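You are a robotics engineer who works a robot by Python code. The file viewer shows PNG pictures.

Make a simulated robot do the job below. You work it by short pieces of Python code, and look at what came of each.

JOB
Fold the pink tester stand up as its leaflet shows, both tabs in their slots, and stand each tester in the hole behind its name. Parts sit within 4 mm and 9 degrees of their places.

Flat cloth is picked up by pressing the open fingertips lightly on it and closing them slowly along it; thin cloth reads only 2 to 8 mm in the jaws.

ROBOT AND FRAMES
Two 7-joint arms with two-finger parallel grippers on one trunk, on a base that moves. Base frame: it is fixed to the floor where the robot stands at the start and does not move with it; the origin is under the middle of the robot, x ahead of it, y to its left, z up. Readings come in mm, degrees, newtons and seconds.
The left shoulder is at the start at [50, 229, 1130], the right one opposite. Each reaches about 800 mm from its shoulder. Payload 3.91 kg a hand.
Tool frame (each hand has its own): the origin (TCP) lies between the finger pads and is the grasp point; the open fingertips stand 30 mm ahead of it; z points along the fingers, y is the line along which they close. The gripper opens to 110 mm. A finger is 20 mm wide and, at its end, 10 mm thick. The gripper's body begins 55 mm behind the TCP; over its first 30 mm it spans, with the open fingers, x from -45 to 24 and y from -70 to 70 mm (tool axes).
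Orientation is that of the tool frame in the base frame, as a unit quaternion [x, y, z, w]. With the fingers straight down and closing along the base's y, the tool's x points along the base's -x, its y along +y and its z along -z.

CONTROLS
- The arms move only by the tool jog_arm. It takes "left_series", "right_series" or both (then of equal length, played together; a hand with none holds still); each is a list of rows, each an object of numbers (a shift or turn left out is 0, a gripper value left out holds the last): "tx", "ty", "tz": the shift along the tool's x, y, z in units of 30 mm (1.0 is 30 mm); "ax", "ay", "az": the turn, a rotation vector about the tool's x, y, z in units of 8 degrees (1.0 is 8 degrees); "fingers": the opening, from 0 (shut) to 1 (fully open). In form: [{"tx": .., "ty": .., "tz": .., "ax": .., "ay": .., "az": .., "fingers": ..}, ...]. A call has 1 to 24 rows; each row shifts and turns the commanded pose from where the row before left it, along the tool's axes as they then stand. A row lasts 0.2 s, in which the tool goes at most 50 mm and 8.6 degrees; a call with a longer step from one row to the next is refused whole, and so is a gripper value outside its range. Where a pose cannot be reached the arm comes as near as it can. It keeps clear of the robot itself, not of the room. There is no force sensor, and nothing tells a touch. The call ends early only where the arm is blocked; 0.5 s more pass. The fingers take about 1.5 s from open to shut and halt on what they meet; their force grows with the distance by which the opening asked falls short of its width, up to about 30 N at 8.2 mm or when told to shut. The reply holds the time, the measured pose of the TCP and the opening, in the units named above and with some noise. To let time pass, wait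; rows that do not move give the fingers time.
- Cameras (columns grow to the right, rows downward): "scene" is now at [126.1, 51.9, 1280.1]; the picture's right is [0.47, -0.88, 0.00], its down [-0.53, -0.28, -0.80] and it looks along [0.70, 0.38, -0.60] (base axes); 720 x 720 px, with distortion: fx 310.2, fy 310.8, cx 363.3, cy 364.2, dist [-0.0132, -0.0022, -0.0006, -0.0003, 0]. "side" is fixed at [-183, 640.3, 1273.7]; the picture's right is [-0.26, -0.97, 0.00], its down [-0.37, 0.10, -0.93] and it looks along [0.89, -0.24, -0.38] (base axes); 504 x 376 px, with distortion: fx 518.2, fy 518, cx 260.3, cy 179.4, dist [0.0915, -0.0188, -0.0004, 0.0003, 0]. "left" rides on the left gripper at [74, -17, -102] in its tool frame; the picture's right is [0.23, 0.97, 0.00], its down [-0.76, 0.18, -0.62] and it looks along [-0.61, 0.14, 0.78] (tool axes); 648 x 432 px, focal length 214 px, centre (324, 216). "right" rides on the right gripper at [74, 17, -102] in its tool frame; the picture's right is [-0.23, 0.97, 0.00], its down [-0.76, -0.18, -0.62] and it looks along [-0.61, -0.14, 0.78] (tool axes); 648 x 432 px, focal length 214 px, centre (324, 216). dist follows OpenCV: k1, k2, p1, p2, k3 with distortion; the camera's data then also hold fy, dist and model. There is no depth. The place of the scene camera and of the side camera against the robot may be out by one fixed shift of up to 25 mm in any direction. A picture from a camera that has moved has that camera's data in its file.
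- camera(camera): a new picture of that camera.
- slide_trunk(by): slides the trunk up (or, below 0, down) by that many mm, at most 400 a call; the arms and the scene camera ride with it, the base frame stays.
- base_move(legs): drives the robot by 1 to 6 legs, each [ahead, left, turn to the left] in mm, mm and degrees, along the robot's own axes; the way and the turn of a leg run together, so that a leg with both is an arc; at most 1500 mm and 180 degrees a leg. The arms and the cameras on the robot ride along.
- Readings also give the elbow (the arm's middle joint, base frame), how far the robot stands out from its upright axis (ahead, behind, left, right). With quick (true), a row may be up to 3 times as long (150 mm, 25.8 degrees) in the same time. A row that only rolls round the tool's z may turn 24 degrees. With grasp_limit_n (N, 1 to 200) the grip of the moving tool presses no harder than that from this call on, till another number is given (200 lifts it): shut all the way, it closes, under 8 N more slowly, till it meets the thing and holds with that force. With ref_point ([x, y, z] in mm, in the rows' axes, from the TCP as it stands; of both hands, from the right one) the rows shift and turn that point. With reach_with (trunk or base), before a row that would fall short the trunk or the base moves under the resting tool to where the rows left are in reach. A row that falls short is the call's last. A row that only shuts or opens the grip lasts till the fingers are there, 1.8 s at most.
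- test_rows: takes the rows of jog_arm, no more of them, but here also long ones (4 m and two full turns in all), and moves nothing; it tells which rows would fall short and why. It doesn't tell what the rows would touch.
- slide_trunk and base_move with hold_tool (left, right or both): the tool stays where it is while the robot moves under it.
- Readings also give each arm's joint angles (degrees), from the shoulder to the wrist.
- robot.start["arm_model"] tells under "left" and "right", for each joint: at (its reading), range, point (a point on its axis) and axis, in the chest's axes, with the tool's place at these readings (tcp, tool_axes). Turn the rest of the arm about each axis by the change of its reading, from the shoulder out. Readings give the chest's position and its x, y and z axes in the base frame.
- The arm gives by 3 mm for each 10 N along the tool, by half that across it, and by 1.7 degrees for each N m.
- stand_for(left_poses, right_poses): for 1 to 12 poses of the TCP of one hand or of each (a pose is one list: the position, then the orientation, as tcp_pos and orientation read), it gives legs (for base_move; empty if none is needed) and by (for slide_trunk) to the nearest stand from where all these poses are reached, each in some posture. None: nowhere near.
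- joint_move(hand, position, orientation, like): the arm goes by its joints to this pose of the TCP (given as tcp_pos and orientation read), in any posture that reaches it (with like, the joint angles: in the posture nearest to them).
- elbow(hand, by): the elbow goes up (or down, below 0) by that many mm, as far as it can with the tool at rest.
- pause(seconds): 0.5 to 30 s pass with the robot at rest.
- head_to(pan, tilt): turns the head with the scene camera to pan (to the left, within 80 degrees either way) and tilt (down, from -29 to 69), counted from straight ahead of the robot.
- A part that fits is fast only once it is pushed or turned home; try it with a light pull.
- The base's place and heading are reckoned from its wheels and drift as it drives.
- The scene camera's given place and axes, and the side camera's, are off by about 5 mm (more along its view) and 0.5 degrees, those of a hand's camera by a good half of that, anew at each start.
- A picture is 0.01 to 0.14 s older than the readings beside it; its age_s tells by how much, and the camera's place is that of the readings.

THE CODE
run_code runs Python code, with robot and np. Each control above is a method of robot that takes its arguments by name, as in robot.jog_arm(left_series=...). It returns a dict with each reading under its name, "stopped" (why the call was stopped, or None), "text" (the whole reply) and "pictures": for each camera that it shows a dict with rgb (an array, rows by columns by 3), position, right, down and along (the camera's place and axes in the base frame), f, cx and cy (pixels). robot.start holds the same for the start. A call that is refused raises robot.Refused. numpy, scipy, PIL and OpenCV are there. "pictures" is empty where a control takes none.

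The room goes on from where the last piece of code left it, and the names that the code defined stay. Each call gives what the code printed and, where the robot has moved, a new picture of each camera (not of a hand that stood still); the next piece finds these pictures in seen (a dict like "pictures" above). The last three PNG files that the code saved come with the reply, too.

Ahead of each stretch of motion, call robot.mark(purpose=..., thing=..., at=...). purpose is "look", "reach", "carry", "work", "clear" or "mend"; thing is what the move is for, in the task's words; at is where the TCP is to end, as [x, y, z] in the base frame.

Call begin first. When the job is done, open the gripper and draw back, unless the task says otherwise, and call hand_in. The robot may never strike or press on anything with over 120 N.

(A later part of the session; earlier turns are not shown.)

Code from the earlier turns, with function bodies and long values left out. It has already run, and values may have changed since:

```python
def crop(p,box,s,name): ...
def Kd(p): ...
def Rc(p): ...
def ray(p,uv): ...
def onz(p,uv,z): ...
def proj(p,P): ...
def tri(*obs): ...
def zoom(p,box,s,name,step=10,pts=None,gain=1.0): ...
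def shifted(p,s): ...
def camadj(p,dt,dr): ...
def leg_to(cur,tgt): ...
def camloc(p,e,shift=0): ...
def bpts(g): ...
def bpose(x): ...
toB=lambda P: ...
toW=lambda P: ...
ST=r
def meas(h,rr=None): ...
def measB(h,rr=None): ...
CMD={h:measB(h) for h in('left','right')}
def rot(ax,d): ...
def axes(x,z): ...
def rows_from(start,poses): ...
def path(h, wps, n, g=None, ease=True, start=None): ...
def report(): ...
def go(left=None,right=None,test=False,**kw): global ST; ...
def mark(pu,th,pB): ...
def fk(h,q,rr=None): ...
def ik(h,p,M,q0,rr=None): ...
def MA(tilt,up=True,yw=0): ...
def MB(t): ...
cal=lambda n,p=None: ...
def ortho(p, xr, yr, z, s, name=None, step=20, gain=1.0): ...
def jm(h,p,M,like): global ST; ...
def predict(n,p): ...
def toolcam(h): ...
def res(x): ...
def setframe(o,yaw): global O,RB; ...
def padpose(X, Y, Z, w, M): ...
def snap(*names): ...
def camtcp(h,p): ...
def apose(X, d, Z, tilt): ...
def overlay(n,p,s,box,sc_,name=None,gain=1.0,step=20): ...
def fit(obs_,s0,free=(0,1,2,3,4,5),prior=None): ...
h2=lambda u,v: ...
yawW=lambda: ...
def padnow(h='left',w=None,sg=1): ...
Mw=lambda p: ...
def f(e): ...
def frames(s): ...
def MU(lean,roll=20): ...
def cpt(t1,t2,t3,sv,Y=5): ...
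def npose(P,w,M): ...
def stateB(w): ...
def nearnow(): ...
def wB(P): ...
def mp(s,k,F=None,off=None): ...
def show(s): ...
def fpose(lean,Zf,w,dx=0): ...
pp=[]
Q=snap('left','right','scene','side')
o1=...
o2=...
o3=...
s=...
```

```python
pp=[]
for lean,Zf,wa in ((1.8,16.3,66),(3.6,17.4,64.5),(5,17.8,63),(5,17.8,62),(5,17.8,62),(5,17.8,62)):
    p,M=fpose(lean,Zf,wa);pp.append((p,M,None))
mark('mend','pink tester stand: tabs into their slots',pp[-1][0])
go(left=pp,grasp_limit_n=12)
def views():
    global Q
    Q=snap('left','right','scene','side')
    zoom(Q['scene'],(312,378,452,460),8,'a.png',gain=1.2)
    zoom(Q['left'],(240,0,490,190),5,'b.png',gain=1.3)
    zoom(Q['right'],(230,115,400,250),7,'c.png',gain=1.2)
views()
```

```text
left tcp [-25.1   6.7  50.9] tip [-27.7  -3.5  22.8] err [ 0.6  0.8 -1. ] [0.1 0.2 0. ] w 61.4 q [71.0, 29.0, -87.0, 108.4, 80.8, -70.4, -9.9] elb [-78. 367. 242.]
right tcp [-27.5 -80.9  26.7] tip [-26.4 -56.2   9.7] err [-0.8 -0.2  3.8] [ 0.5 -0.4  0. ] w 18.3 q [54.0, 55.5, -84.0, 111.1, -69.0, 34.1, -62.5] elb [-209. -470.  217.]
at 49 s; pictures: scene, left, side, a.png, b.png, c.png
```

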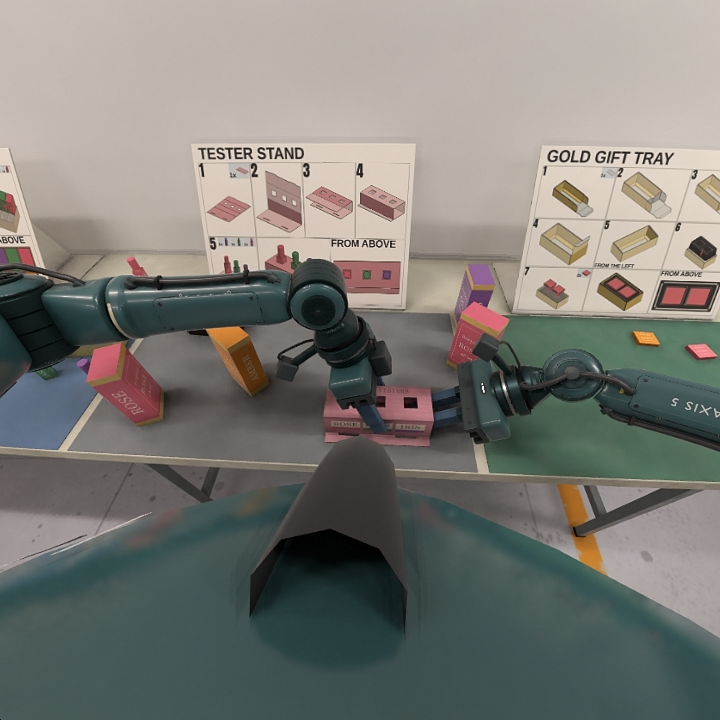

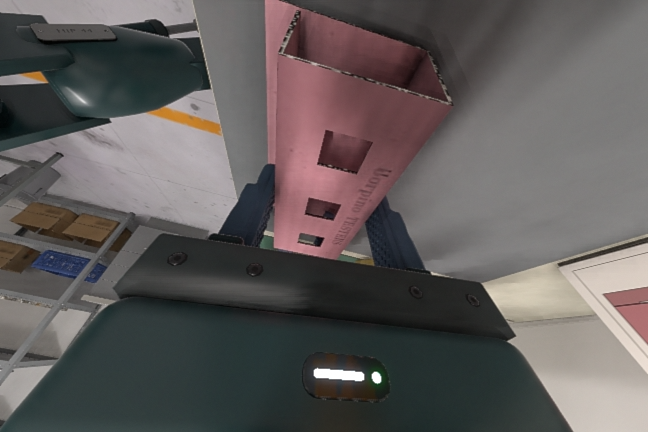

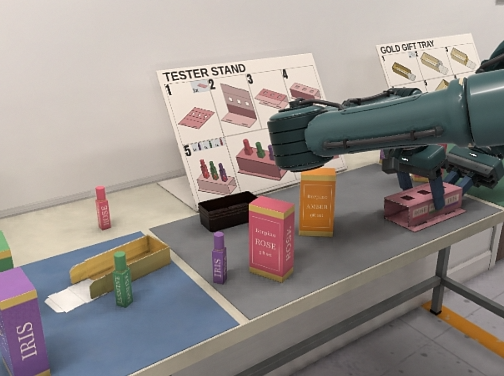

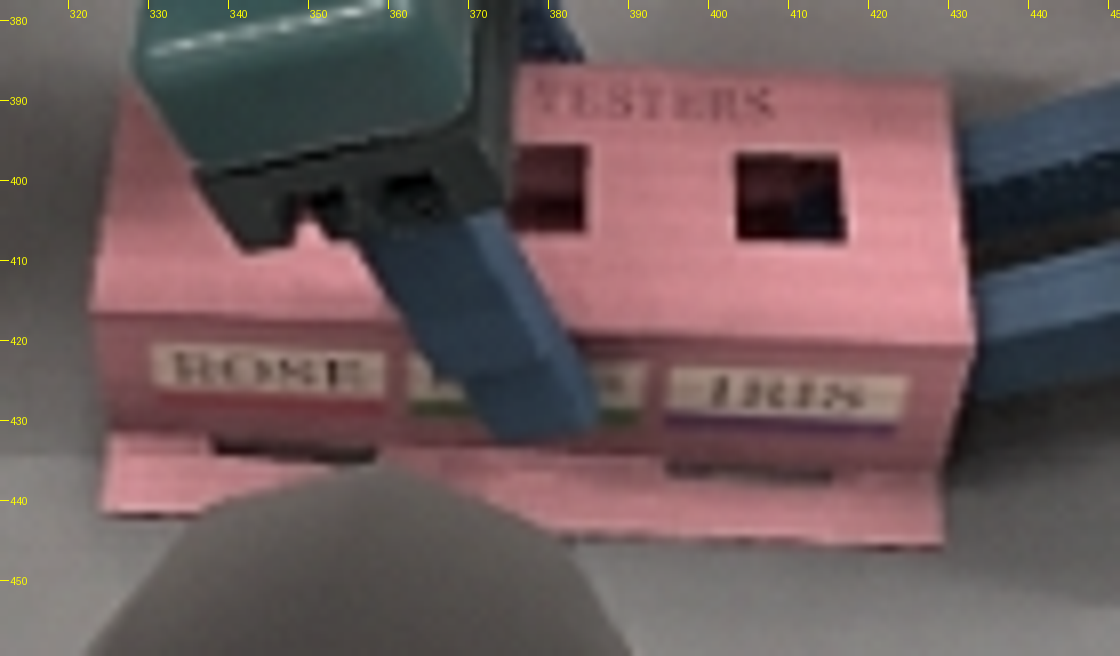

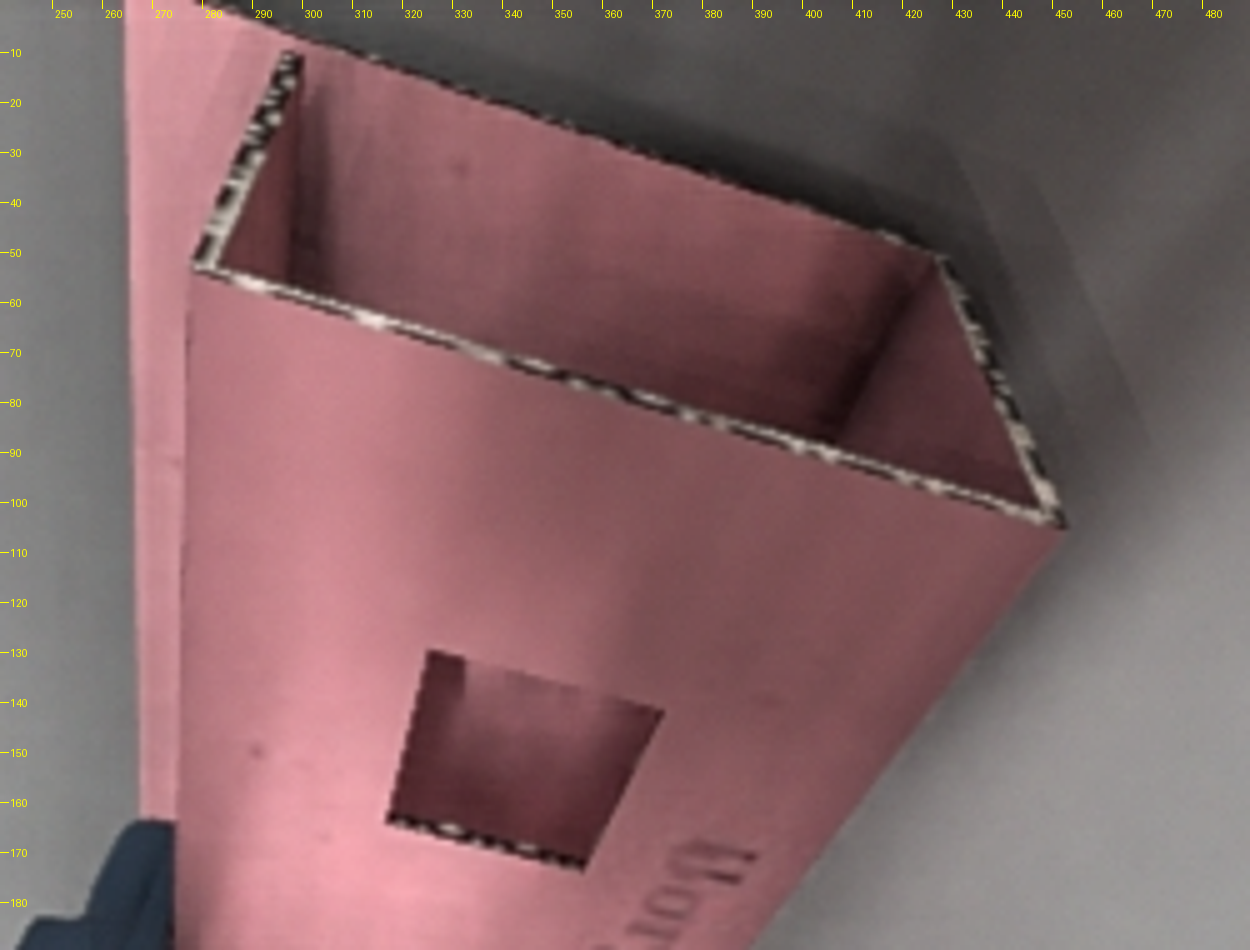

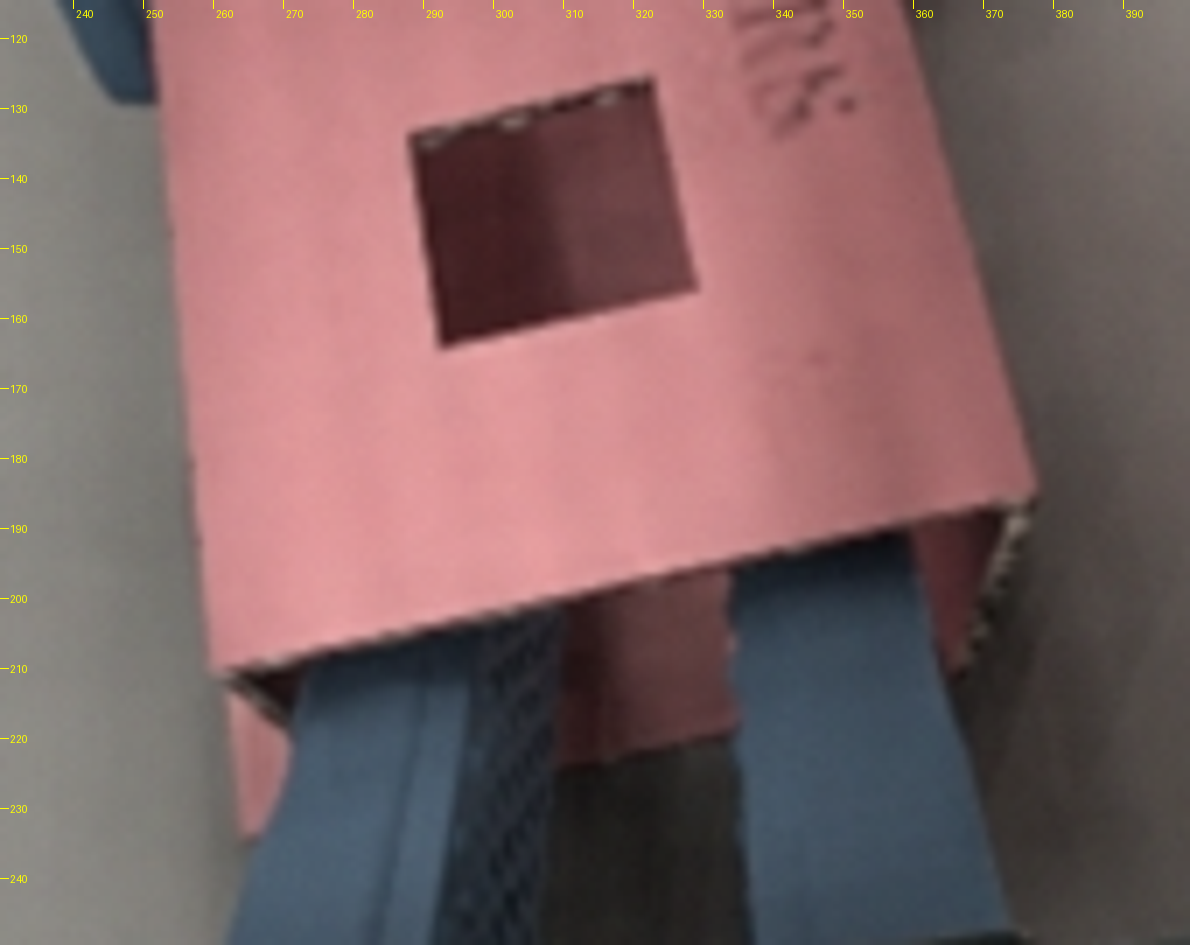

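```python
Q17=Q
o1=dict(c1L_m=(427.3,51),c2L_m=(450.3,103),c3L_m=(280.3,52.8),FL_m=(297.8,10.3),h1fl=(325,129),h1nl=(372.6,141.7),h1fr=(316.5,164.3),h1nr=(356.6,174))
o2=dict(c3R_m=(261.3,211),c2R_m=(376,185.7),c1R_m=(367,211),NR=(263.7,234.8),h3fl=(287.5,133.2),h3nl=(323,125),h3fr=(292.2,164.5),h3nr=(329.4,156))
o3=dict(NL=(324,441.3),NR=(429.4,445.5),c3L=(322.5,416.3),c3R=(433.2,421),c2R=(430.3,387.3),h3nl=(403.3,396.4),h3nr=(416.7,397),h3fl=(403.5,407.3),h3fr=(417.3,408),FL=(324.8,431.5),FR=(429.3,435.8),slotL_l=(338,433.3),slotR_r=(415.5,437),slotR_l=(394.7,436.2))
s=fit([('left',Q['left'],o1),('right',Q['right'],o2),('scene',Q['scene'],o3)],[0,0.8,0,85,93,87],free=range(9),prior=[2,2,1,60,60,60,2,2,2])
show(s)
overlay('left',Q['left'],s,(240,0,490,190),5,'a.png')
```

```text
fit [-0.   0.6  0.2 83.5 93.8 87.6  0.4  0.1  0.1] cost 9.4 n 30
{'c2R_m': array([  5.1, -79.5,  41.5]), 'c2L_m': array([ 4.5, 80.1, 42.6]), 'c3R_m': array([-55. , -79.8,  44.4]), 'c3L_m': array([-55.6,  79.8,  45.6]), 'tabL_l_m': array([-59.4,  57.8,   3.4]), 'tabR_r_m': array([-59. , -57.2,   2.6]), 'slotL_l': array([-60.2,  60.1,   2. ]), 'slotR_r': array([-59.7, -59.5,   1.1]), 'NL': array([-74.1,  80.1,   2.2]), 'NR': array([-73.5, -79.5,   1. ])}
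near corner [-59.    5.   23.1] in front panel [22.2  4.8 -1.7]
at 49 s; pictures: a.png
```

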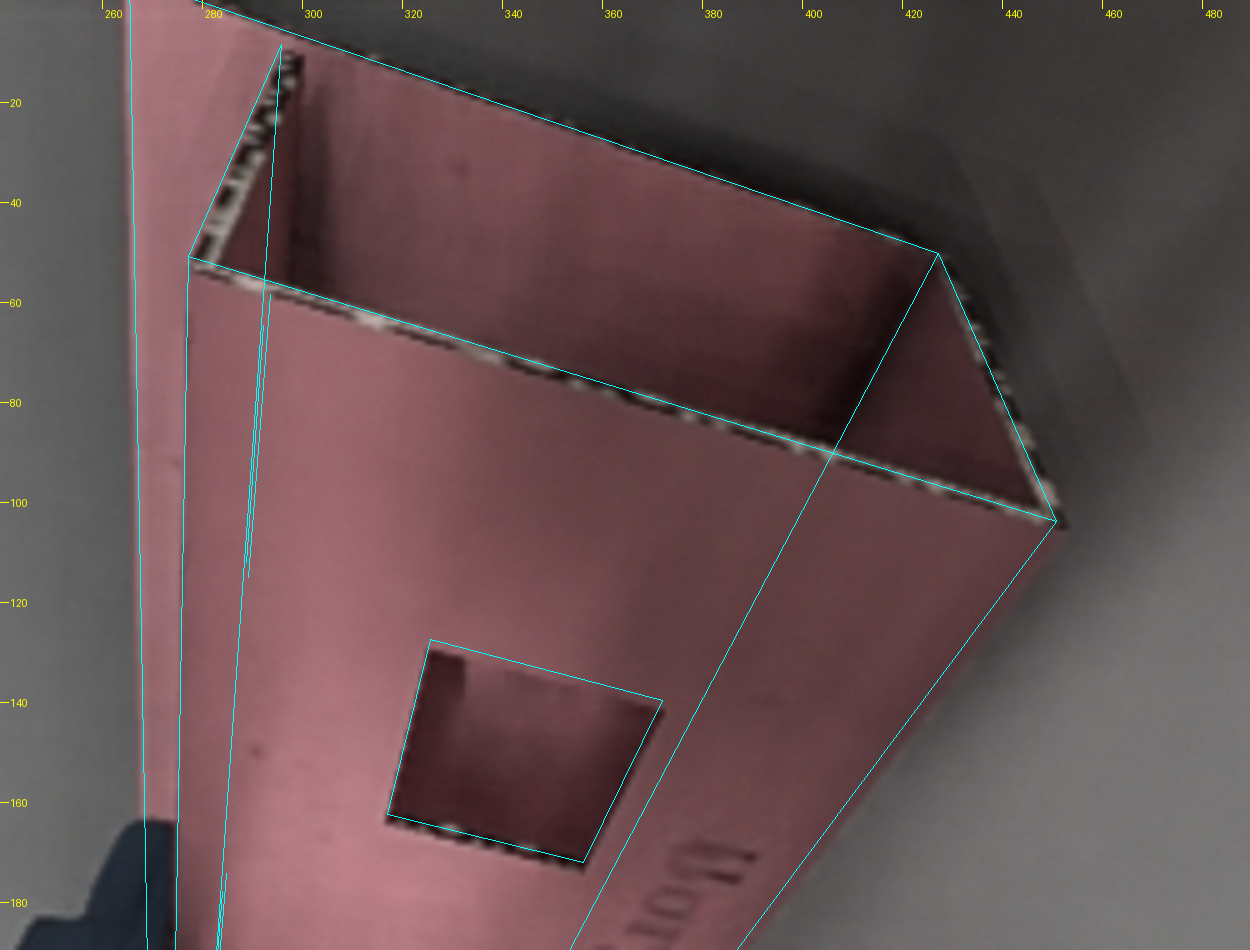

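```python
pp=[]
for lean,Zf,dx in ((4.4,17.4,-0.6),(3.4,17.2,-0.8),(2.2,17.0,-0.8),(1.0,16.9,-0.8),(0,16.8,-0.8),(0,16.8,-0.8)):
    p,M=fpose(lean,Zf,62,dx);pp.append((p,M,None))
mark('work','pink tester stand: press the tabs home',pp[-1][0])
go(left=pp)
views()
```

```text
left tcp [-30.    4.9  50.4] tip [-30.2  -5.4  22.3] err [ 0.9 -0.9  2. ] [-0.3  0.6  0.3] w 61.6 q [70.8, 29.9, -88.2, 112.5, 74.3, -69.1, -6.0] elb [-80. 370. 239.]
right tcp [-27.4 -80.7  27. ] tip [-26.2 -55.9  10. ] err [-0.7  0.1  4.1] [ 0.6 -0.5 -0. ] w 18.2 q [54.0, 55.5, -84.0, 111.1, -69.1, 34.1, -62.5] elb [-206. -469.  222.]
at 50 s; pictures: scene, left, side, a.png, b.png, c.png
```

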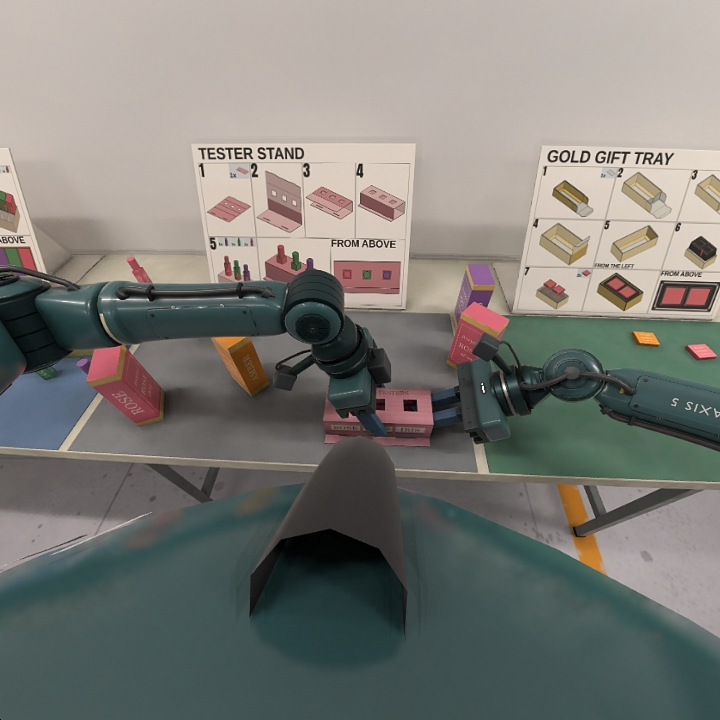

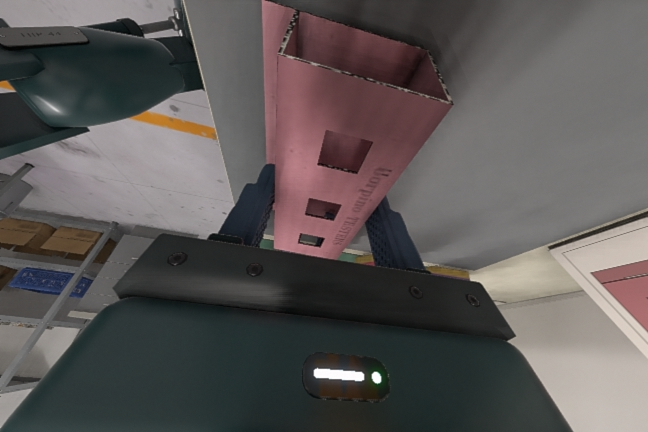

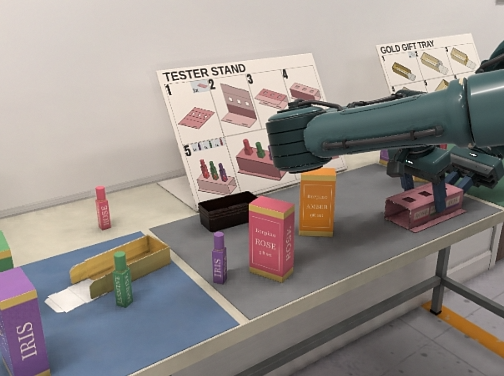

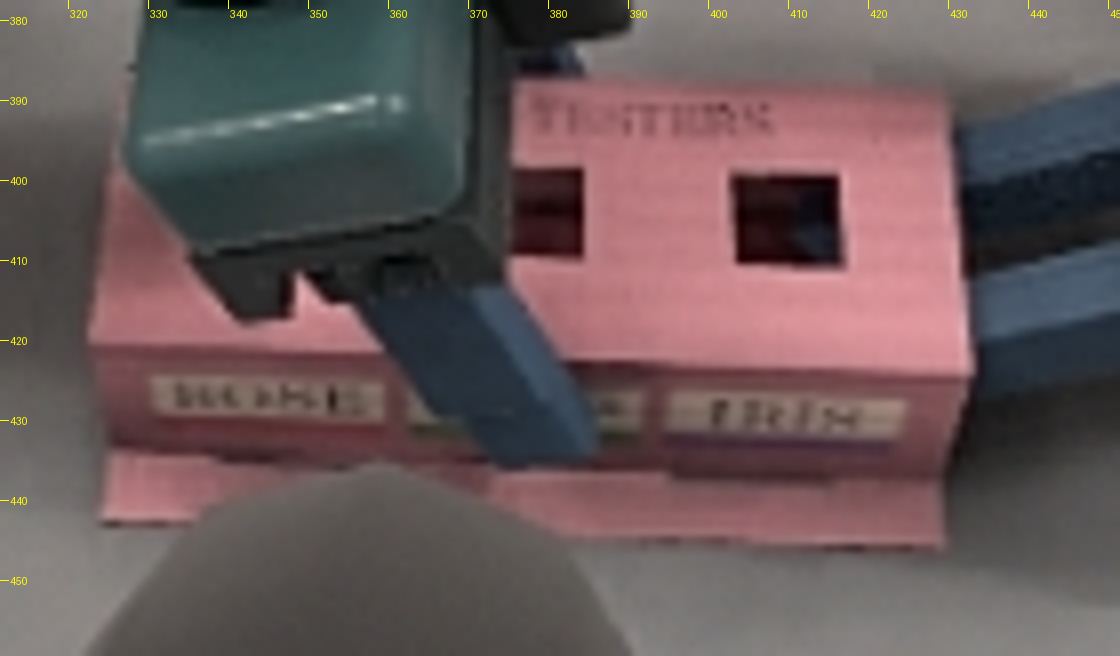

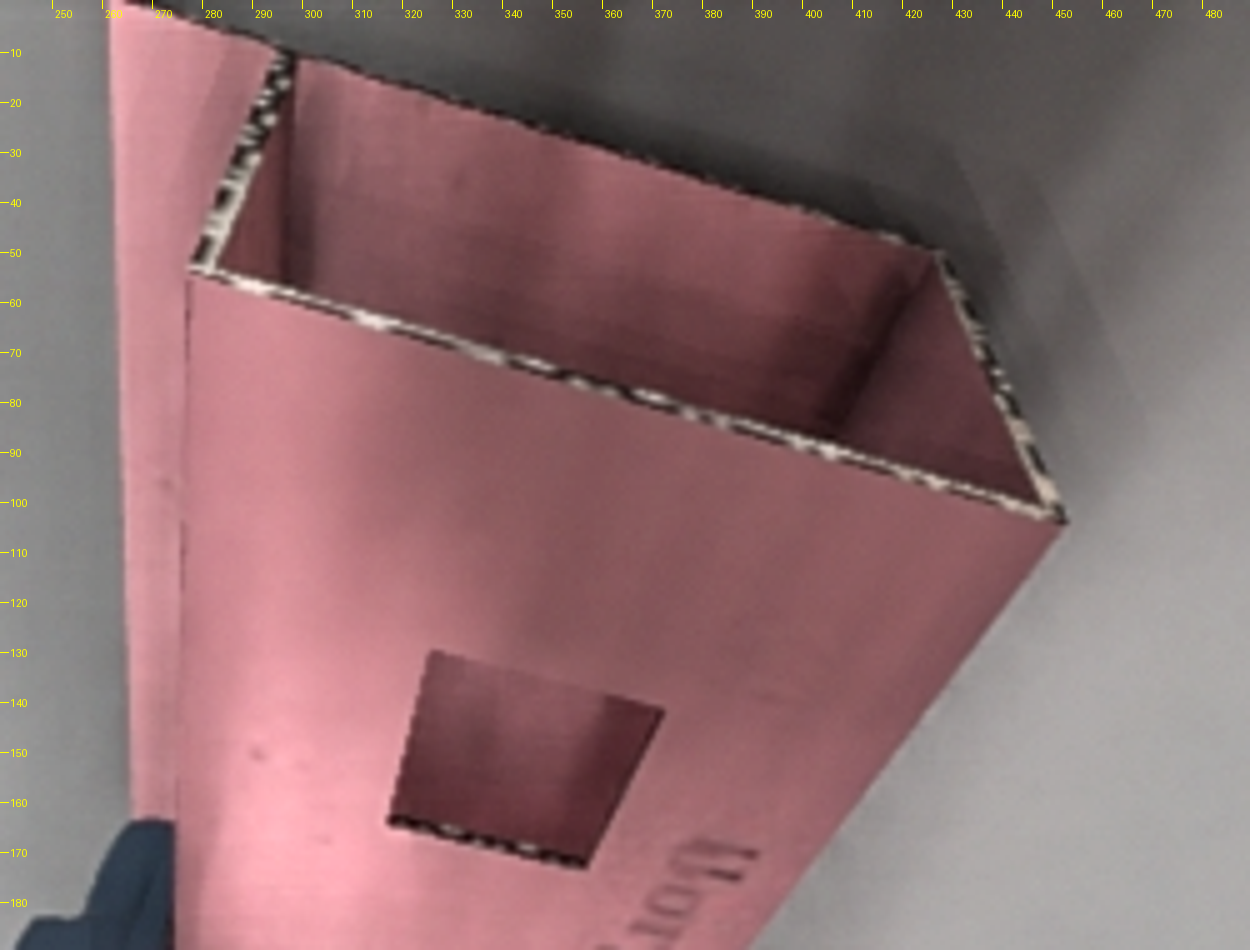

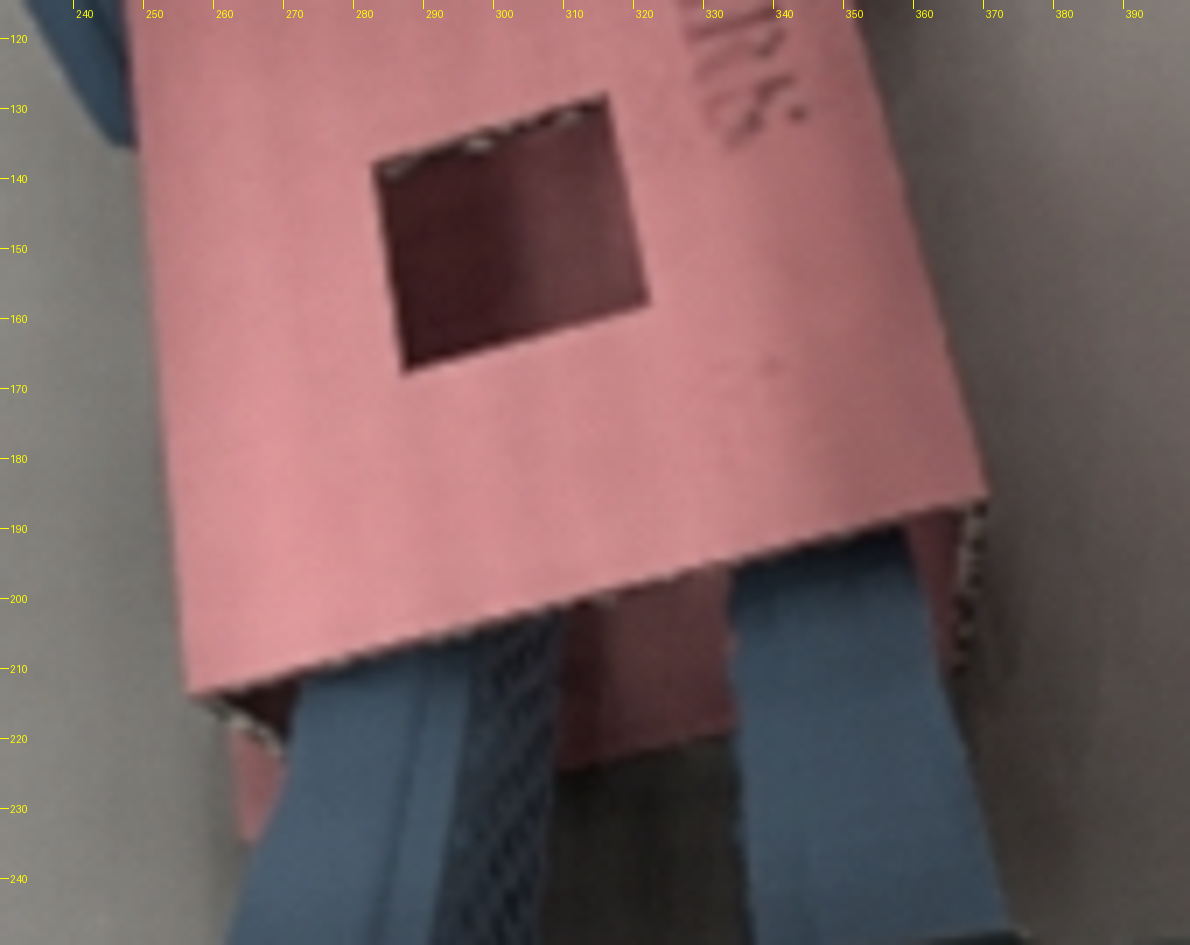

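```python
Q18=Q
o1=dict(c1L_m=(427.5,50.3),c2L_m=(450.3,102.3),c3L_m=(279.8,53.2),FL_m=(296.7,10.3),h1fl=(325.4,129.2),h1nl=(372.6,141.3),h1fr=(316.8,164.3),h1nr=(357,173.6))
o2=dict(c3R_m=(258.3,214.2),c2R_m=(369,186.3),c1R_m=(366.3,211),NR=(264,235),h3fl=(282.3,137.4),h3nl=(316.4,127.5),h3fr=(286.8,168.3),h3nr=(322.4,158))
o3=dict(NL=(324,442.3),NR=(429.5,445.5),c3L=(322.4,420.5),c3R=(433.2,424.3),c2R=(430.3,389),h3nl=(402.6,399),h3nr=(416.4,399.4),h3fl=(403.2,410.3),h3fr=(417,411),FL=(324.8,433.8),FR=(429.2,437.2))
s=fit([('left',Q['left'],o1),('right',Q['right'],o2),('scene',Q['scene'],o3)],[0,0.8,0,89,91,89],free=range(9),prior=[2,2,1,60,60,60,2,2,2])
show(s)
```

```text
fit [-0.8  1.   0.7 88.2 92.8 87.9  0.  -0.1  0.4] cost 6.3 n 27
{'c2R_m': array([  1.4, -78.8,  42.6]), 'c2L_m': array([-0.4, 80.8, 42.6]), 'c3R_m': array([-58.8, -79.5,  41.5]), 'c3L_m': array([-60.6,  80.1,  41.6]), 'tabL_l_m': array([-61.1,  57.8,  -0.6]), 'tabR_r_m': array([-59.8, -57.2,  -0.6]), 'slotL_l': array([-61.4,  60.1,   1.7]), 'slotR_r': array([-60. , -59.5,   1.6]), 'NL': array([-75.5,  79.9,   1.6]), 'NR': array([-73.7, -79.7,   1.6])}
near corner [-61.7   5.   16.8] in front panel [24.8  4.7 -1.5]
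at 50 s; pictures: none, as the robot has not moved
```

```python
pp=[]
for lean,Zf,dx in ((1.3,17.6,-0.8),(2.6,18.3,-0.8),(3.6,18.8,-0.8)):
    p,M=fpose(lean,Zf,62,dx);pp.append((p,M,None))
mark('work','pink tester stand: light pull on the tabs',pp[-1][0])
go(left=pp)
views()
```

```text
left tcp [-27.6   6.6  51.7] tip [-29.4  -3.6  23.6] err [ 0.1  0.8 -0.5] [-0.   0.1 -0. ] w 61.4 q [70.9, 29.4, -87.4, 110.1, 78.5, -69.9, -8.5] elb [-76. 366. 237.]
right tcp [-27.4 -81.   26.7] tip [-26.3 -56.3   9.7] err [-0.7 -0.2  3.8] [ 0.5 -0.4  0. ] w 18.3 q [54.0, 55.5, -84.0, 111.1, -69.0, 34.1, -62.5] elb [-207. -469.  218.]
at 51 s; pictures: scene, left, side, a.png, b.png, c.png
```

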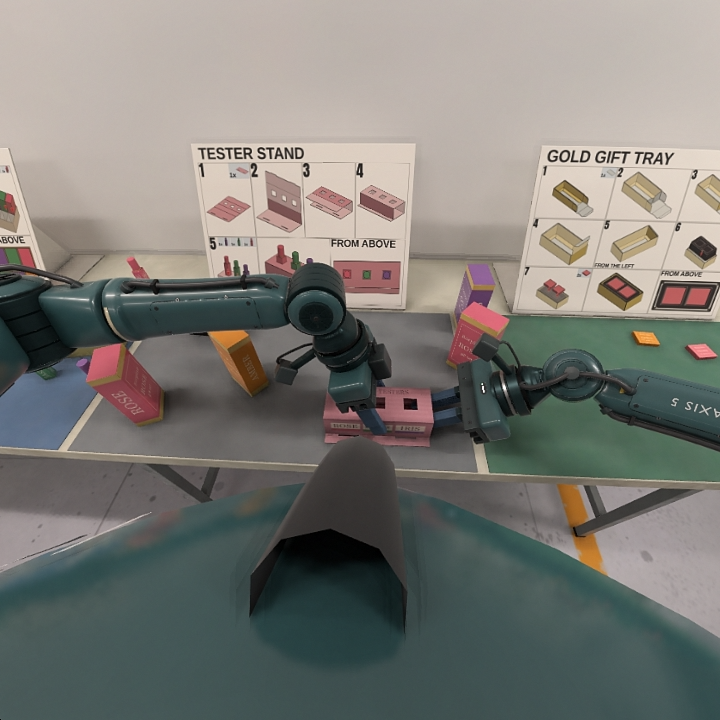

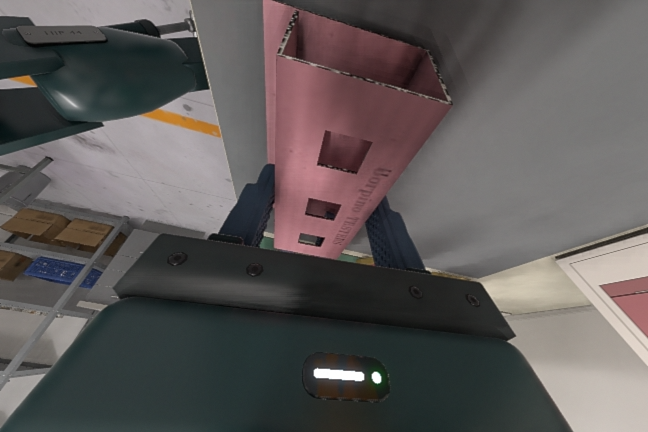

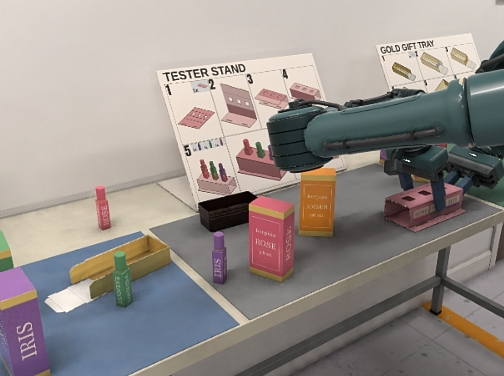

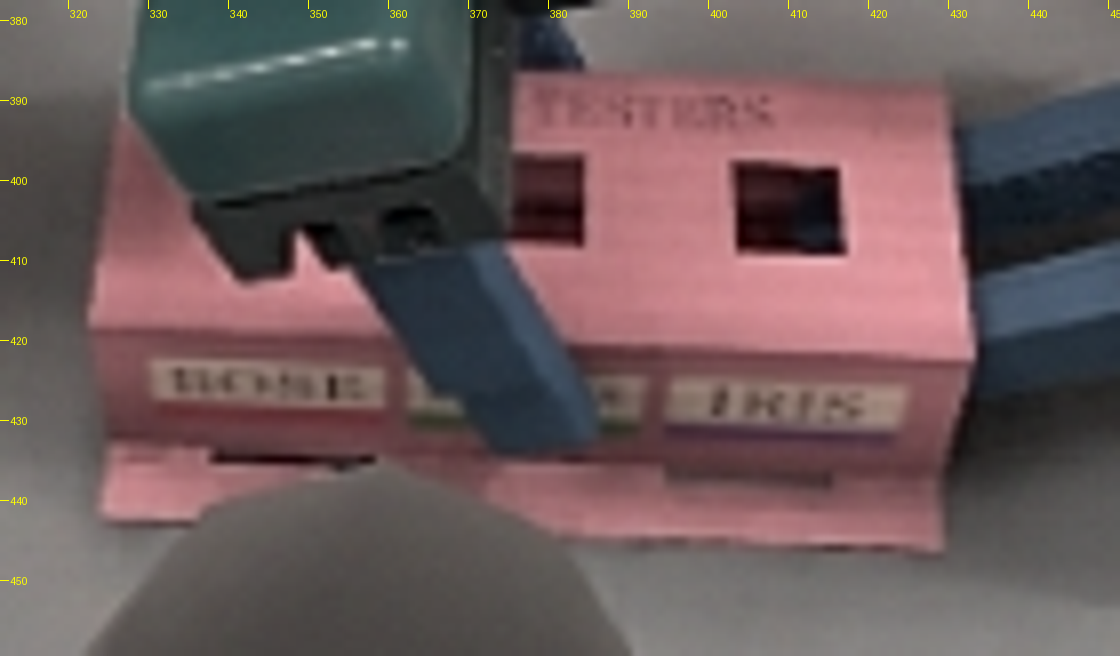

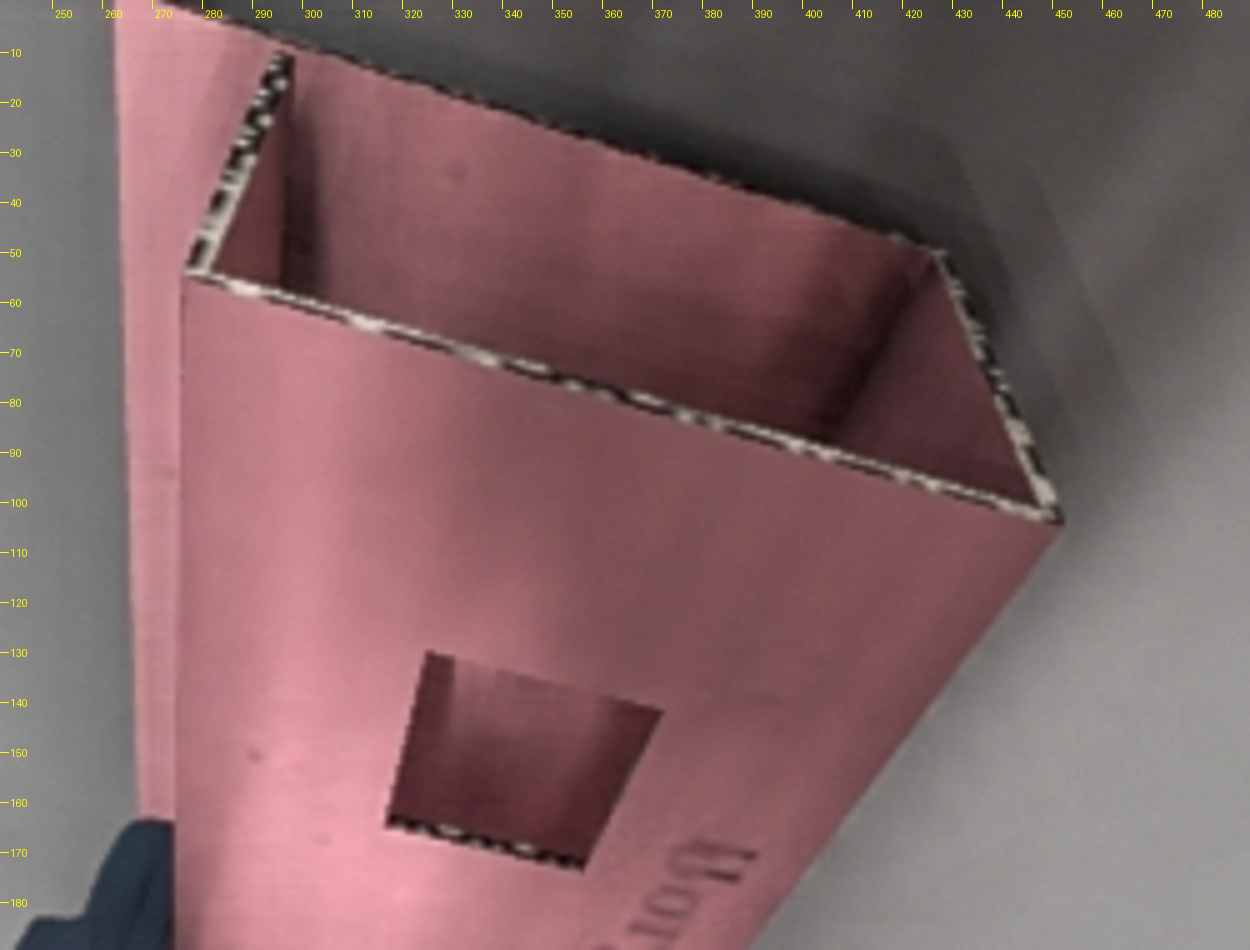

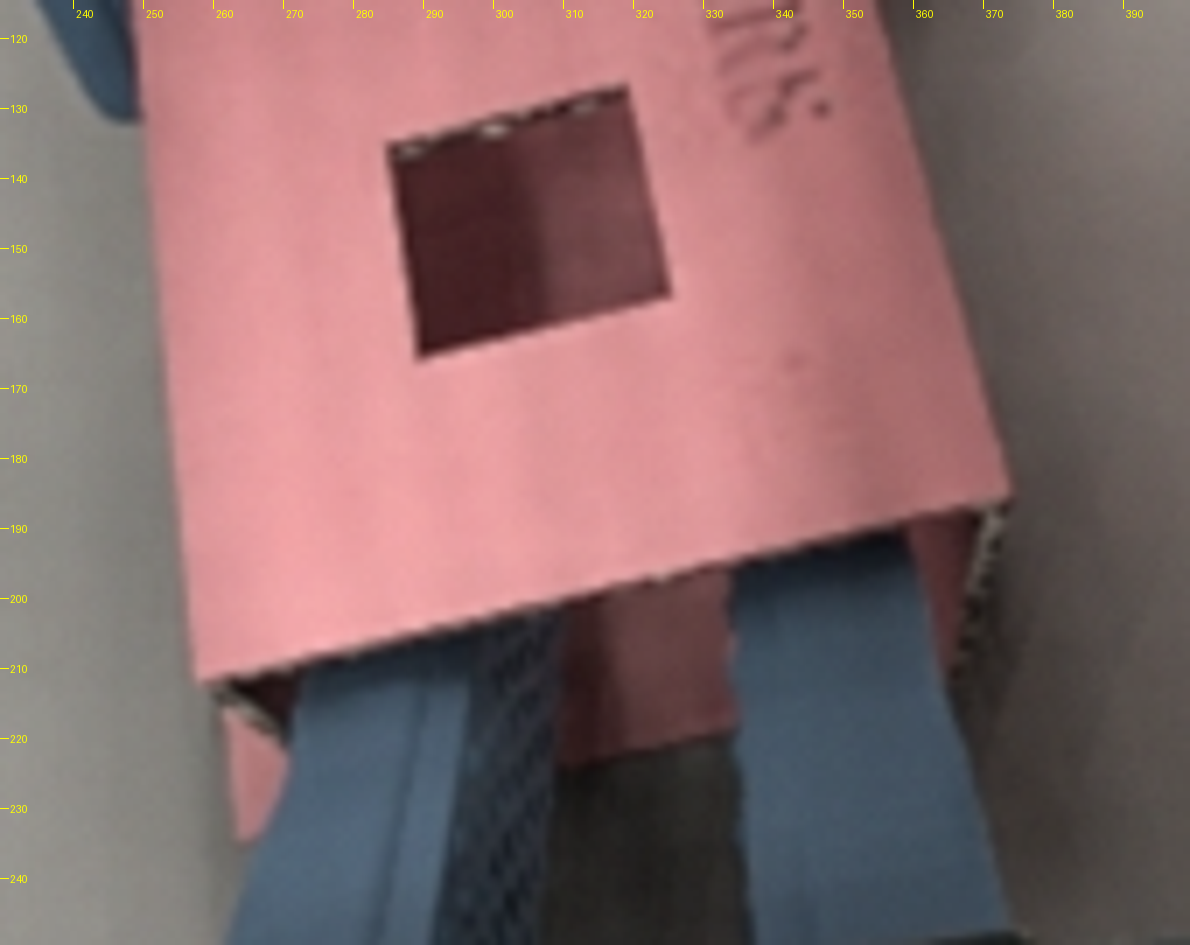

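```python
pp=[]
for lean,Zf,dx,wc in ((7,18.4,-0.9,None),(10.5,18,-1,None),(11,18,-1,52),(10,18,-1,None),(7,18,-1.1,None),(4.5,18,-1.1,None),(2.5,17.8,-1.1,None),(1,17,-1.1,None),(0.2,15.3,-1.1,None),(-0.4,13.5,-1.1,None),(-0.6,12.6,-1.1,None),(-0.6,12.6,-1.1,None)):
    p,M=fpose(lean,Zf,62,dx);pp.append((p,M,wc))
mark('work','pink tester stand: press the tabs home',pp[-1][0])
go(left=pp,grasp_limit_n=25)
views()
```

```text
left tcp [-30.8   7.1  49.4] tip [-30.7  -3.2  21.2] err [0.9 1.2 5.5] [-0.   0.7  0.4] w 61.2 q [71.3, 29.9, -89.1, 113.0, 73.6, -68.6, -5.2] elb [-77. 368. 239.]
right tcp [-27.7 -80.9  26.6] tip [-26.5 -56.2   9.6] err [-1.  -0.1  3.7] [ 0.5 -0.4 -0.1] w 18.2 q [54.0, 55.6, -84.0, 111.1, -69.0, 34.1, -62.5] elb [-207. -469.  218.]
at 54 s; pictures: scene, left, side, a.png, b.png, c.png
```

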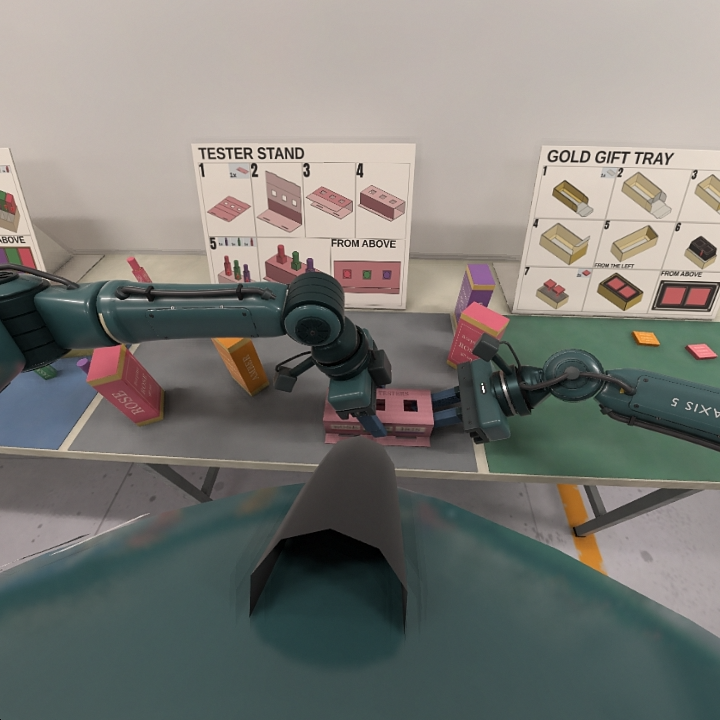

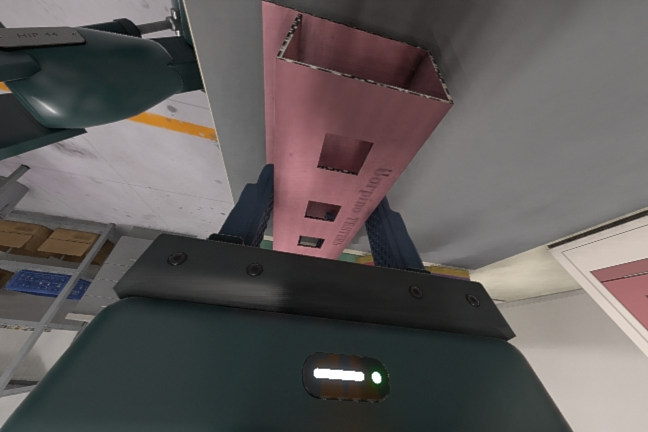

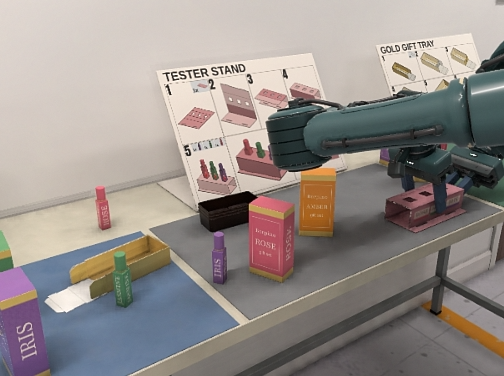

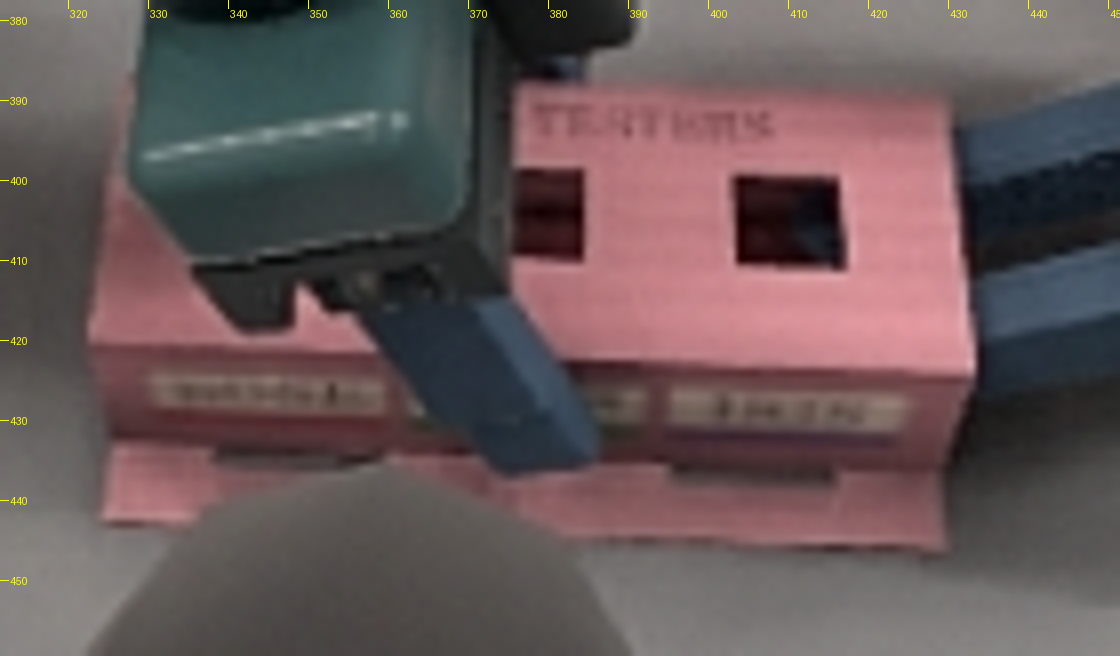

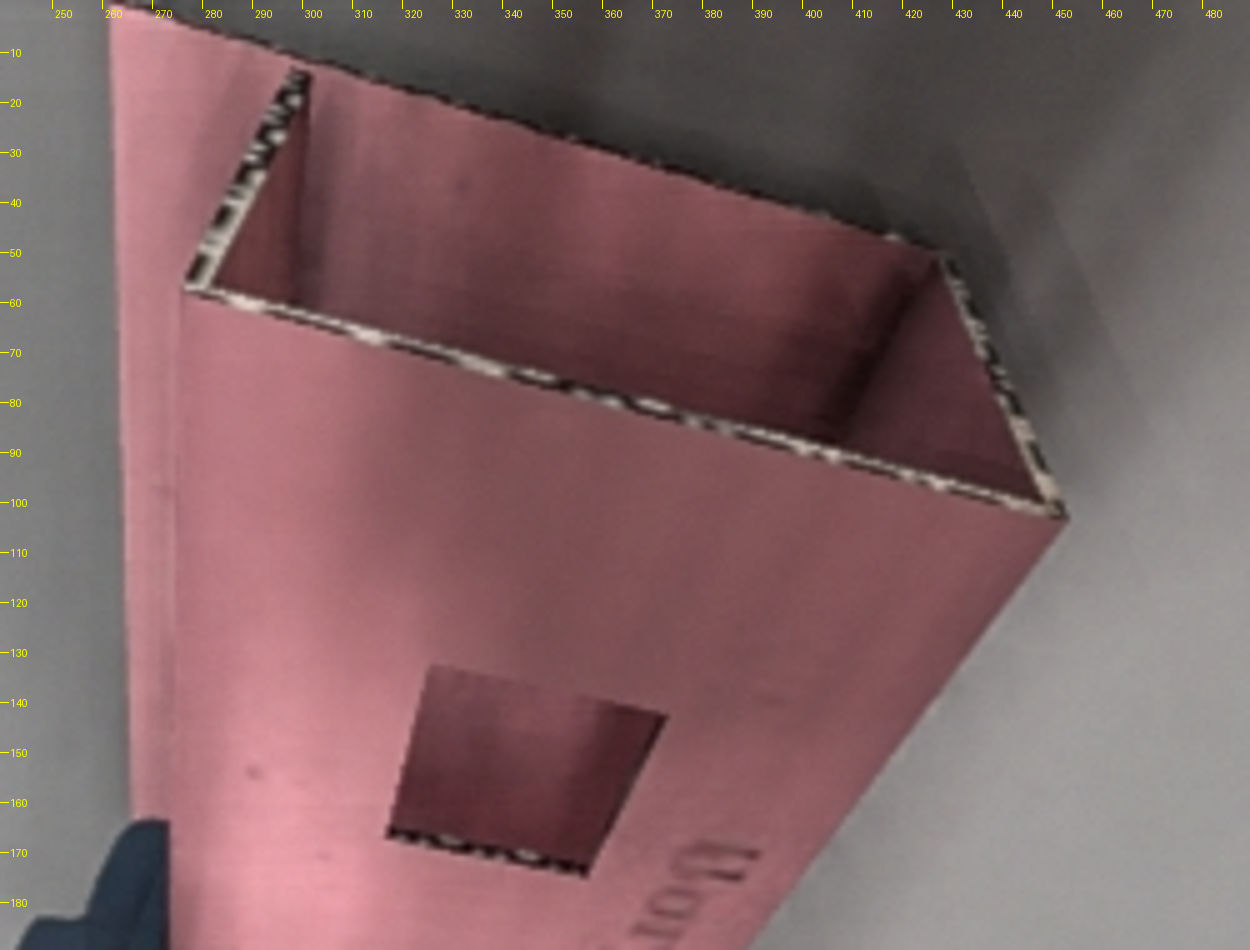

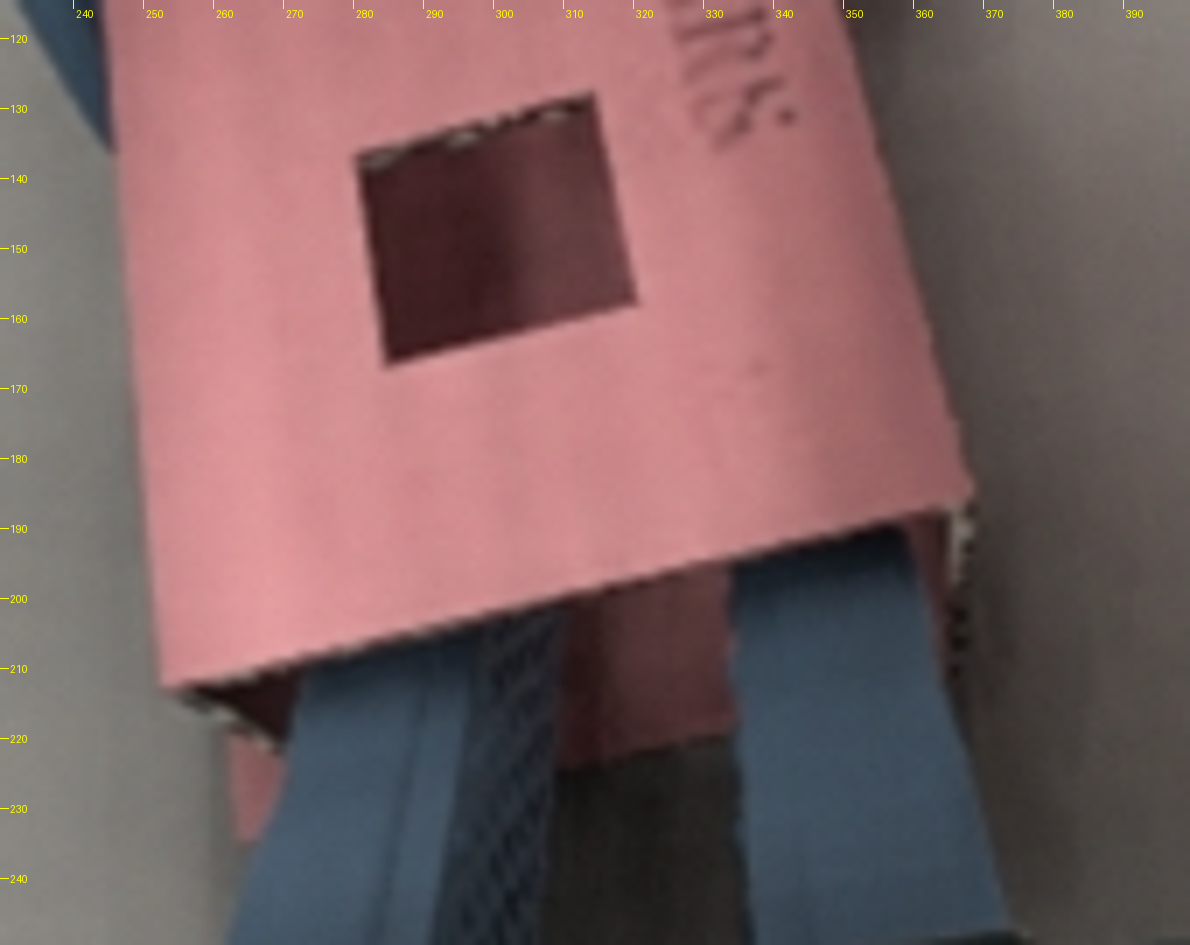

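```python
Q20=Q
o1=dict(c1L_m=(428,50.5),c2L_m=(450.7,101.5),c3L_m=(278.8,57),FL_m=(299.8,13.3),NL_m=(262,0.3),h1fl=(325.7,132.2),h1nl=(373.6,142.6),h1fr=(316.6,167.3),h1nr=(357.2,175.3))
o2=dict(c3R_m=(254.8,213),c2R_m=(367,186.3),c1R_m=(366,211),NR=(263.6,235),h3fl=(280,136.4),h3nl=(314.6,127.3),h3fr=(284.3,167.2),h3nr=(320.6,158))
o3=dict(NL=(324.2,442.3),NR=(429.7,445.8),c3L=(322.4,420.5),c3R=(433.5,424.5),c2R=(430.3,389.4),h3nl=(403,399.3),h3nr=(416.6,399.7),h3fl=(403.4,410.4),h3fr=(417.4,411.2),FL=(325.4,432.7),FR=(429.6,436))
s=fit([('left',Q['left'],o1),('right',Q['right'],o2),('scene',Q['scene'],o3)],[0,0.8,0,89,91,89],free=range(9),prior=[2,2,1,60,60,60,2,2,2])
show(s)
for nm,(p,M) in (('meas',measB('left')),('cam',camtcp('left',Q['left'])),('fk',fk('left',ST['left_joint angles'])[:2])):
    print(nm,(p+M@[10,-30.6,30]).round(1),(p+M@[10,30.6,30]).round(1))
```

```text
fit [-1.7  0.7  0.6 89.5 89.8 93.  -0.   0.5 -0.7] cost 7.7 n 28
{'c2R_m': array([ -0.1, -79.1,  41.5]), 'c2L_m': array([-1.7, 80.5, 41.4]), 'c3R_m': array([-60.3, -79.7,  42.9]), 'c3L_m': array([-61.9,  79.9,  42.8]), 'tabL_l_m': array([-60.4,  57.6,   0.6]), 'tabR_r_m': array([-59.2, -57.4,   0.7]), 'slotL_l': array([-62.2,  59.8,   1.1]), 'slotR_r': array([-61. , -59.8,   1.2]), 'NL': array([-76.3,  79.7,   1.2]), 'NR': array([-74.7, -79.9,   1.3])}
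near corner [-61.9   5.   12. ] in front panel [30.8  5.  -1.7]
meas [-61.4   6.   17.8] [-0.2  6.4 17.7]
cam [-61.8   5.   16. ] [-0.6  5.4 16. ]
fk [-62.1   4.3  16.7] [-0.9  4.7 16.7]
at 54 s; pictures: none, as the robot has not moved
```

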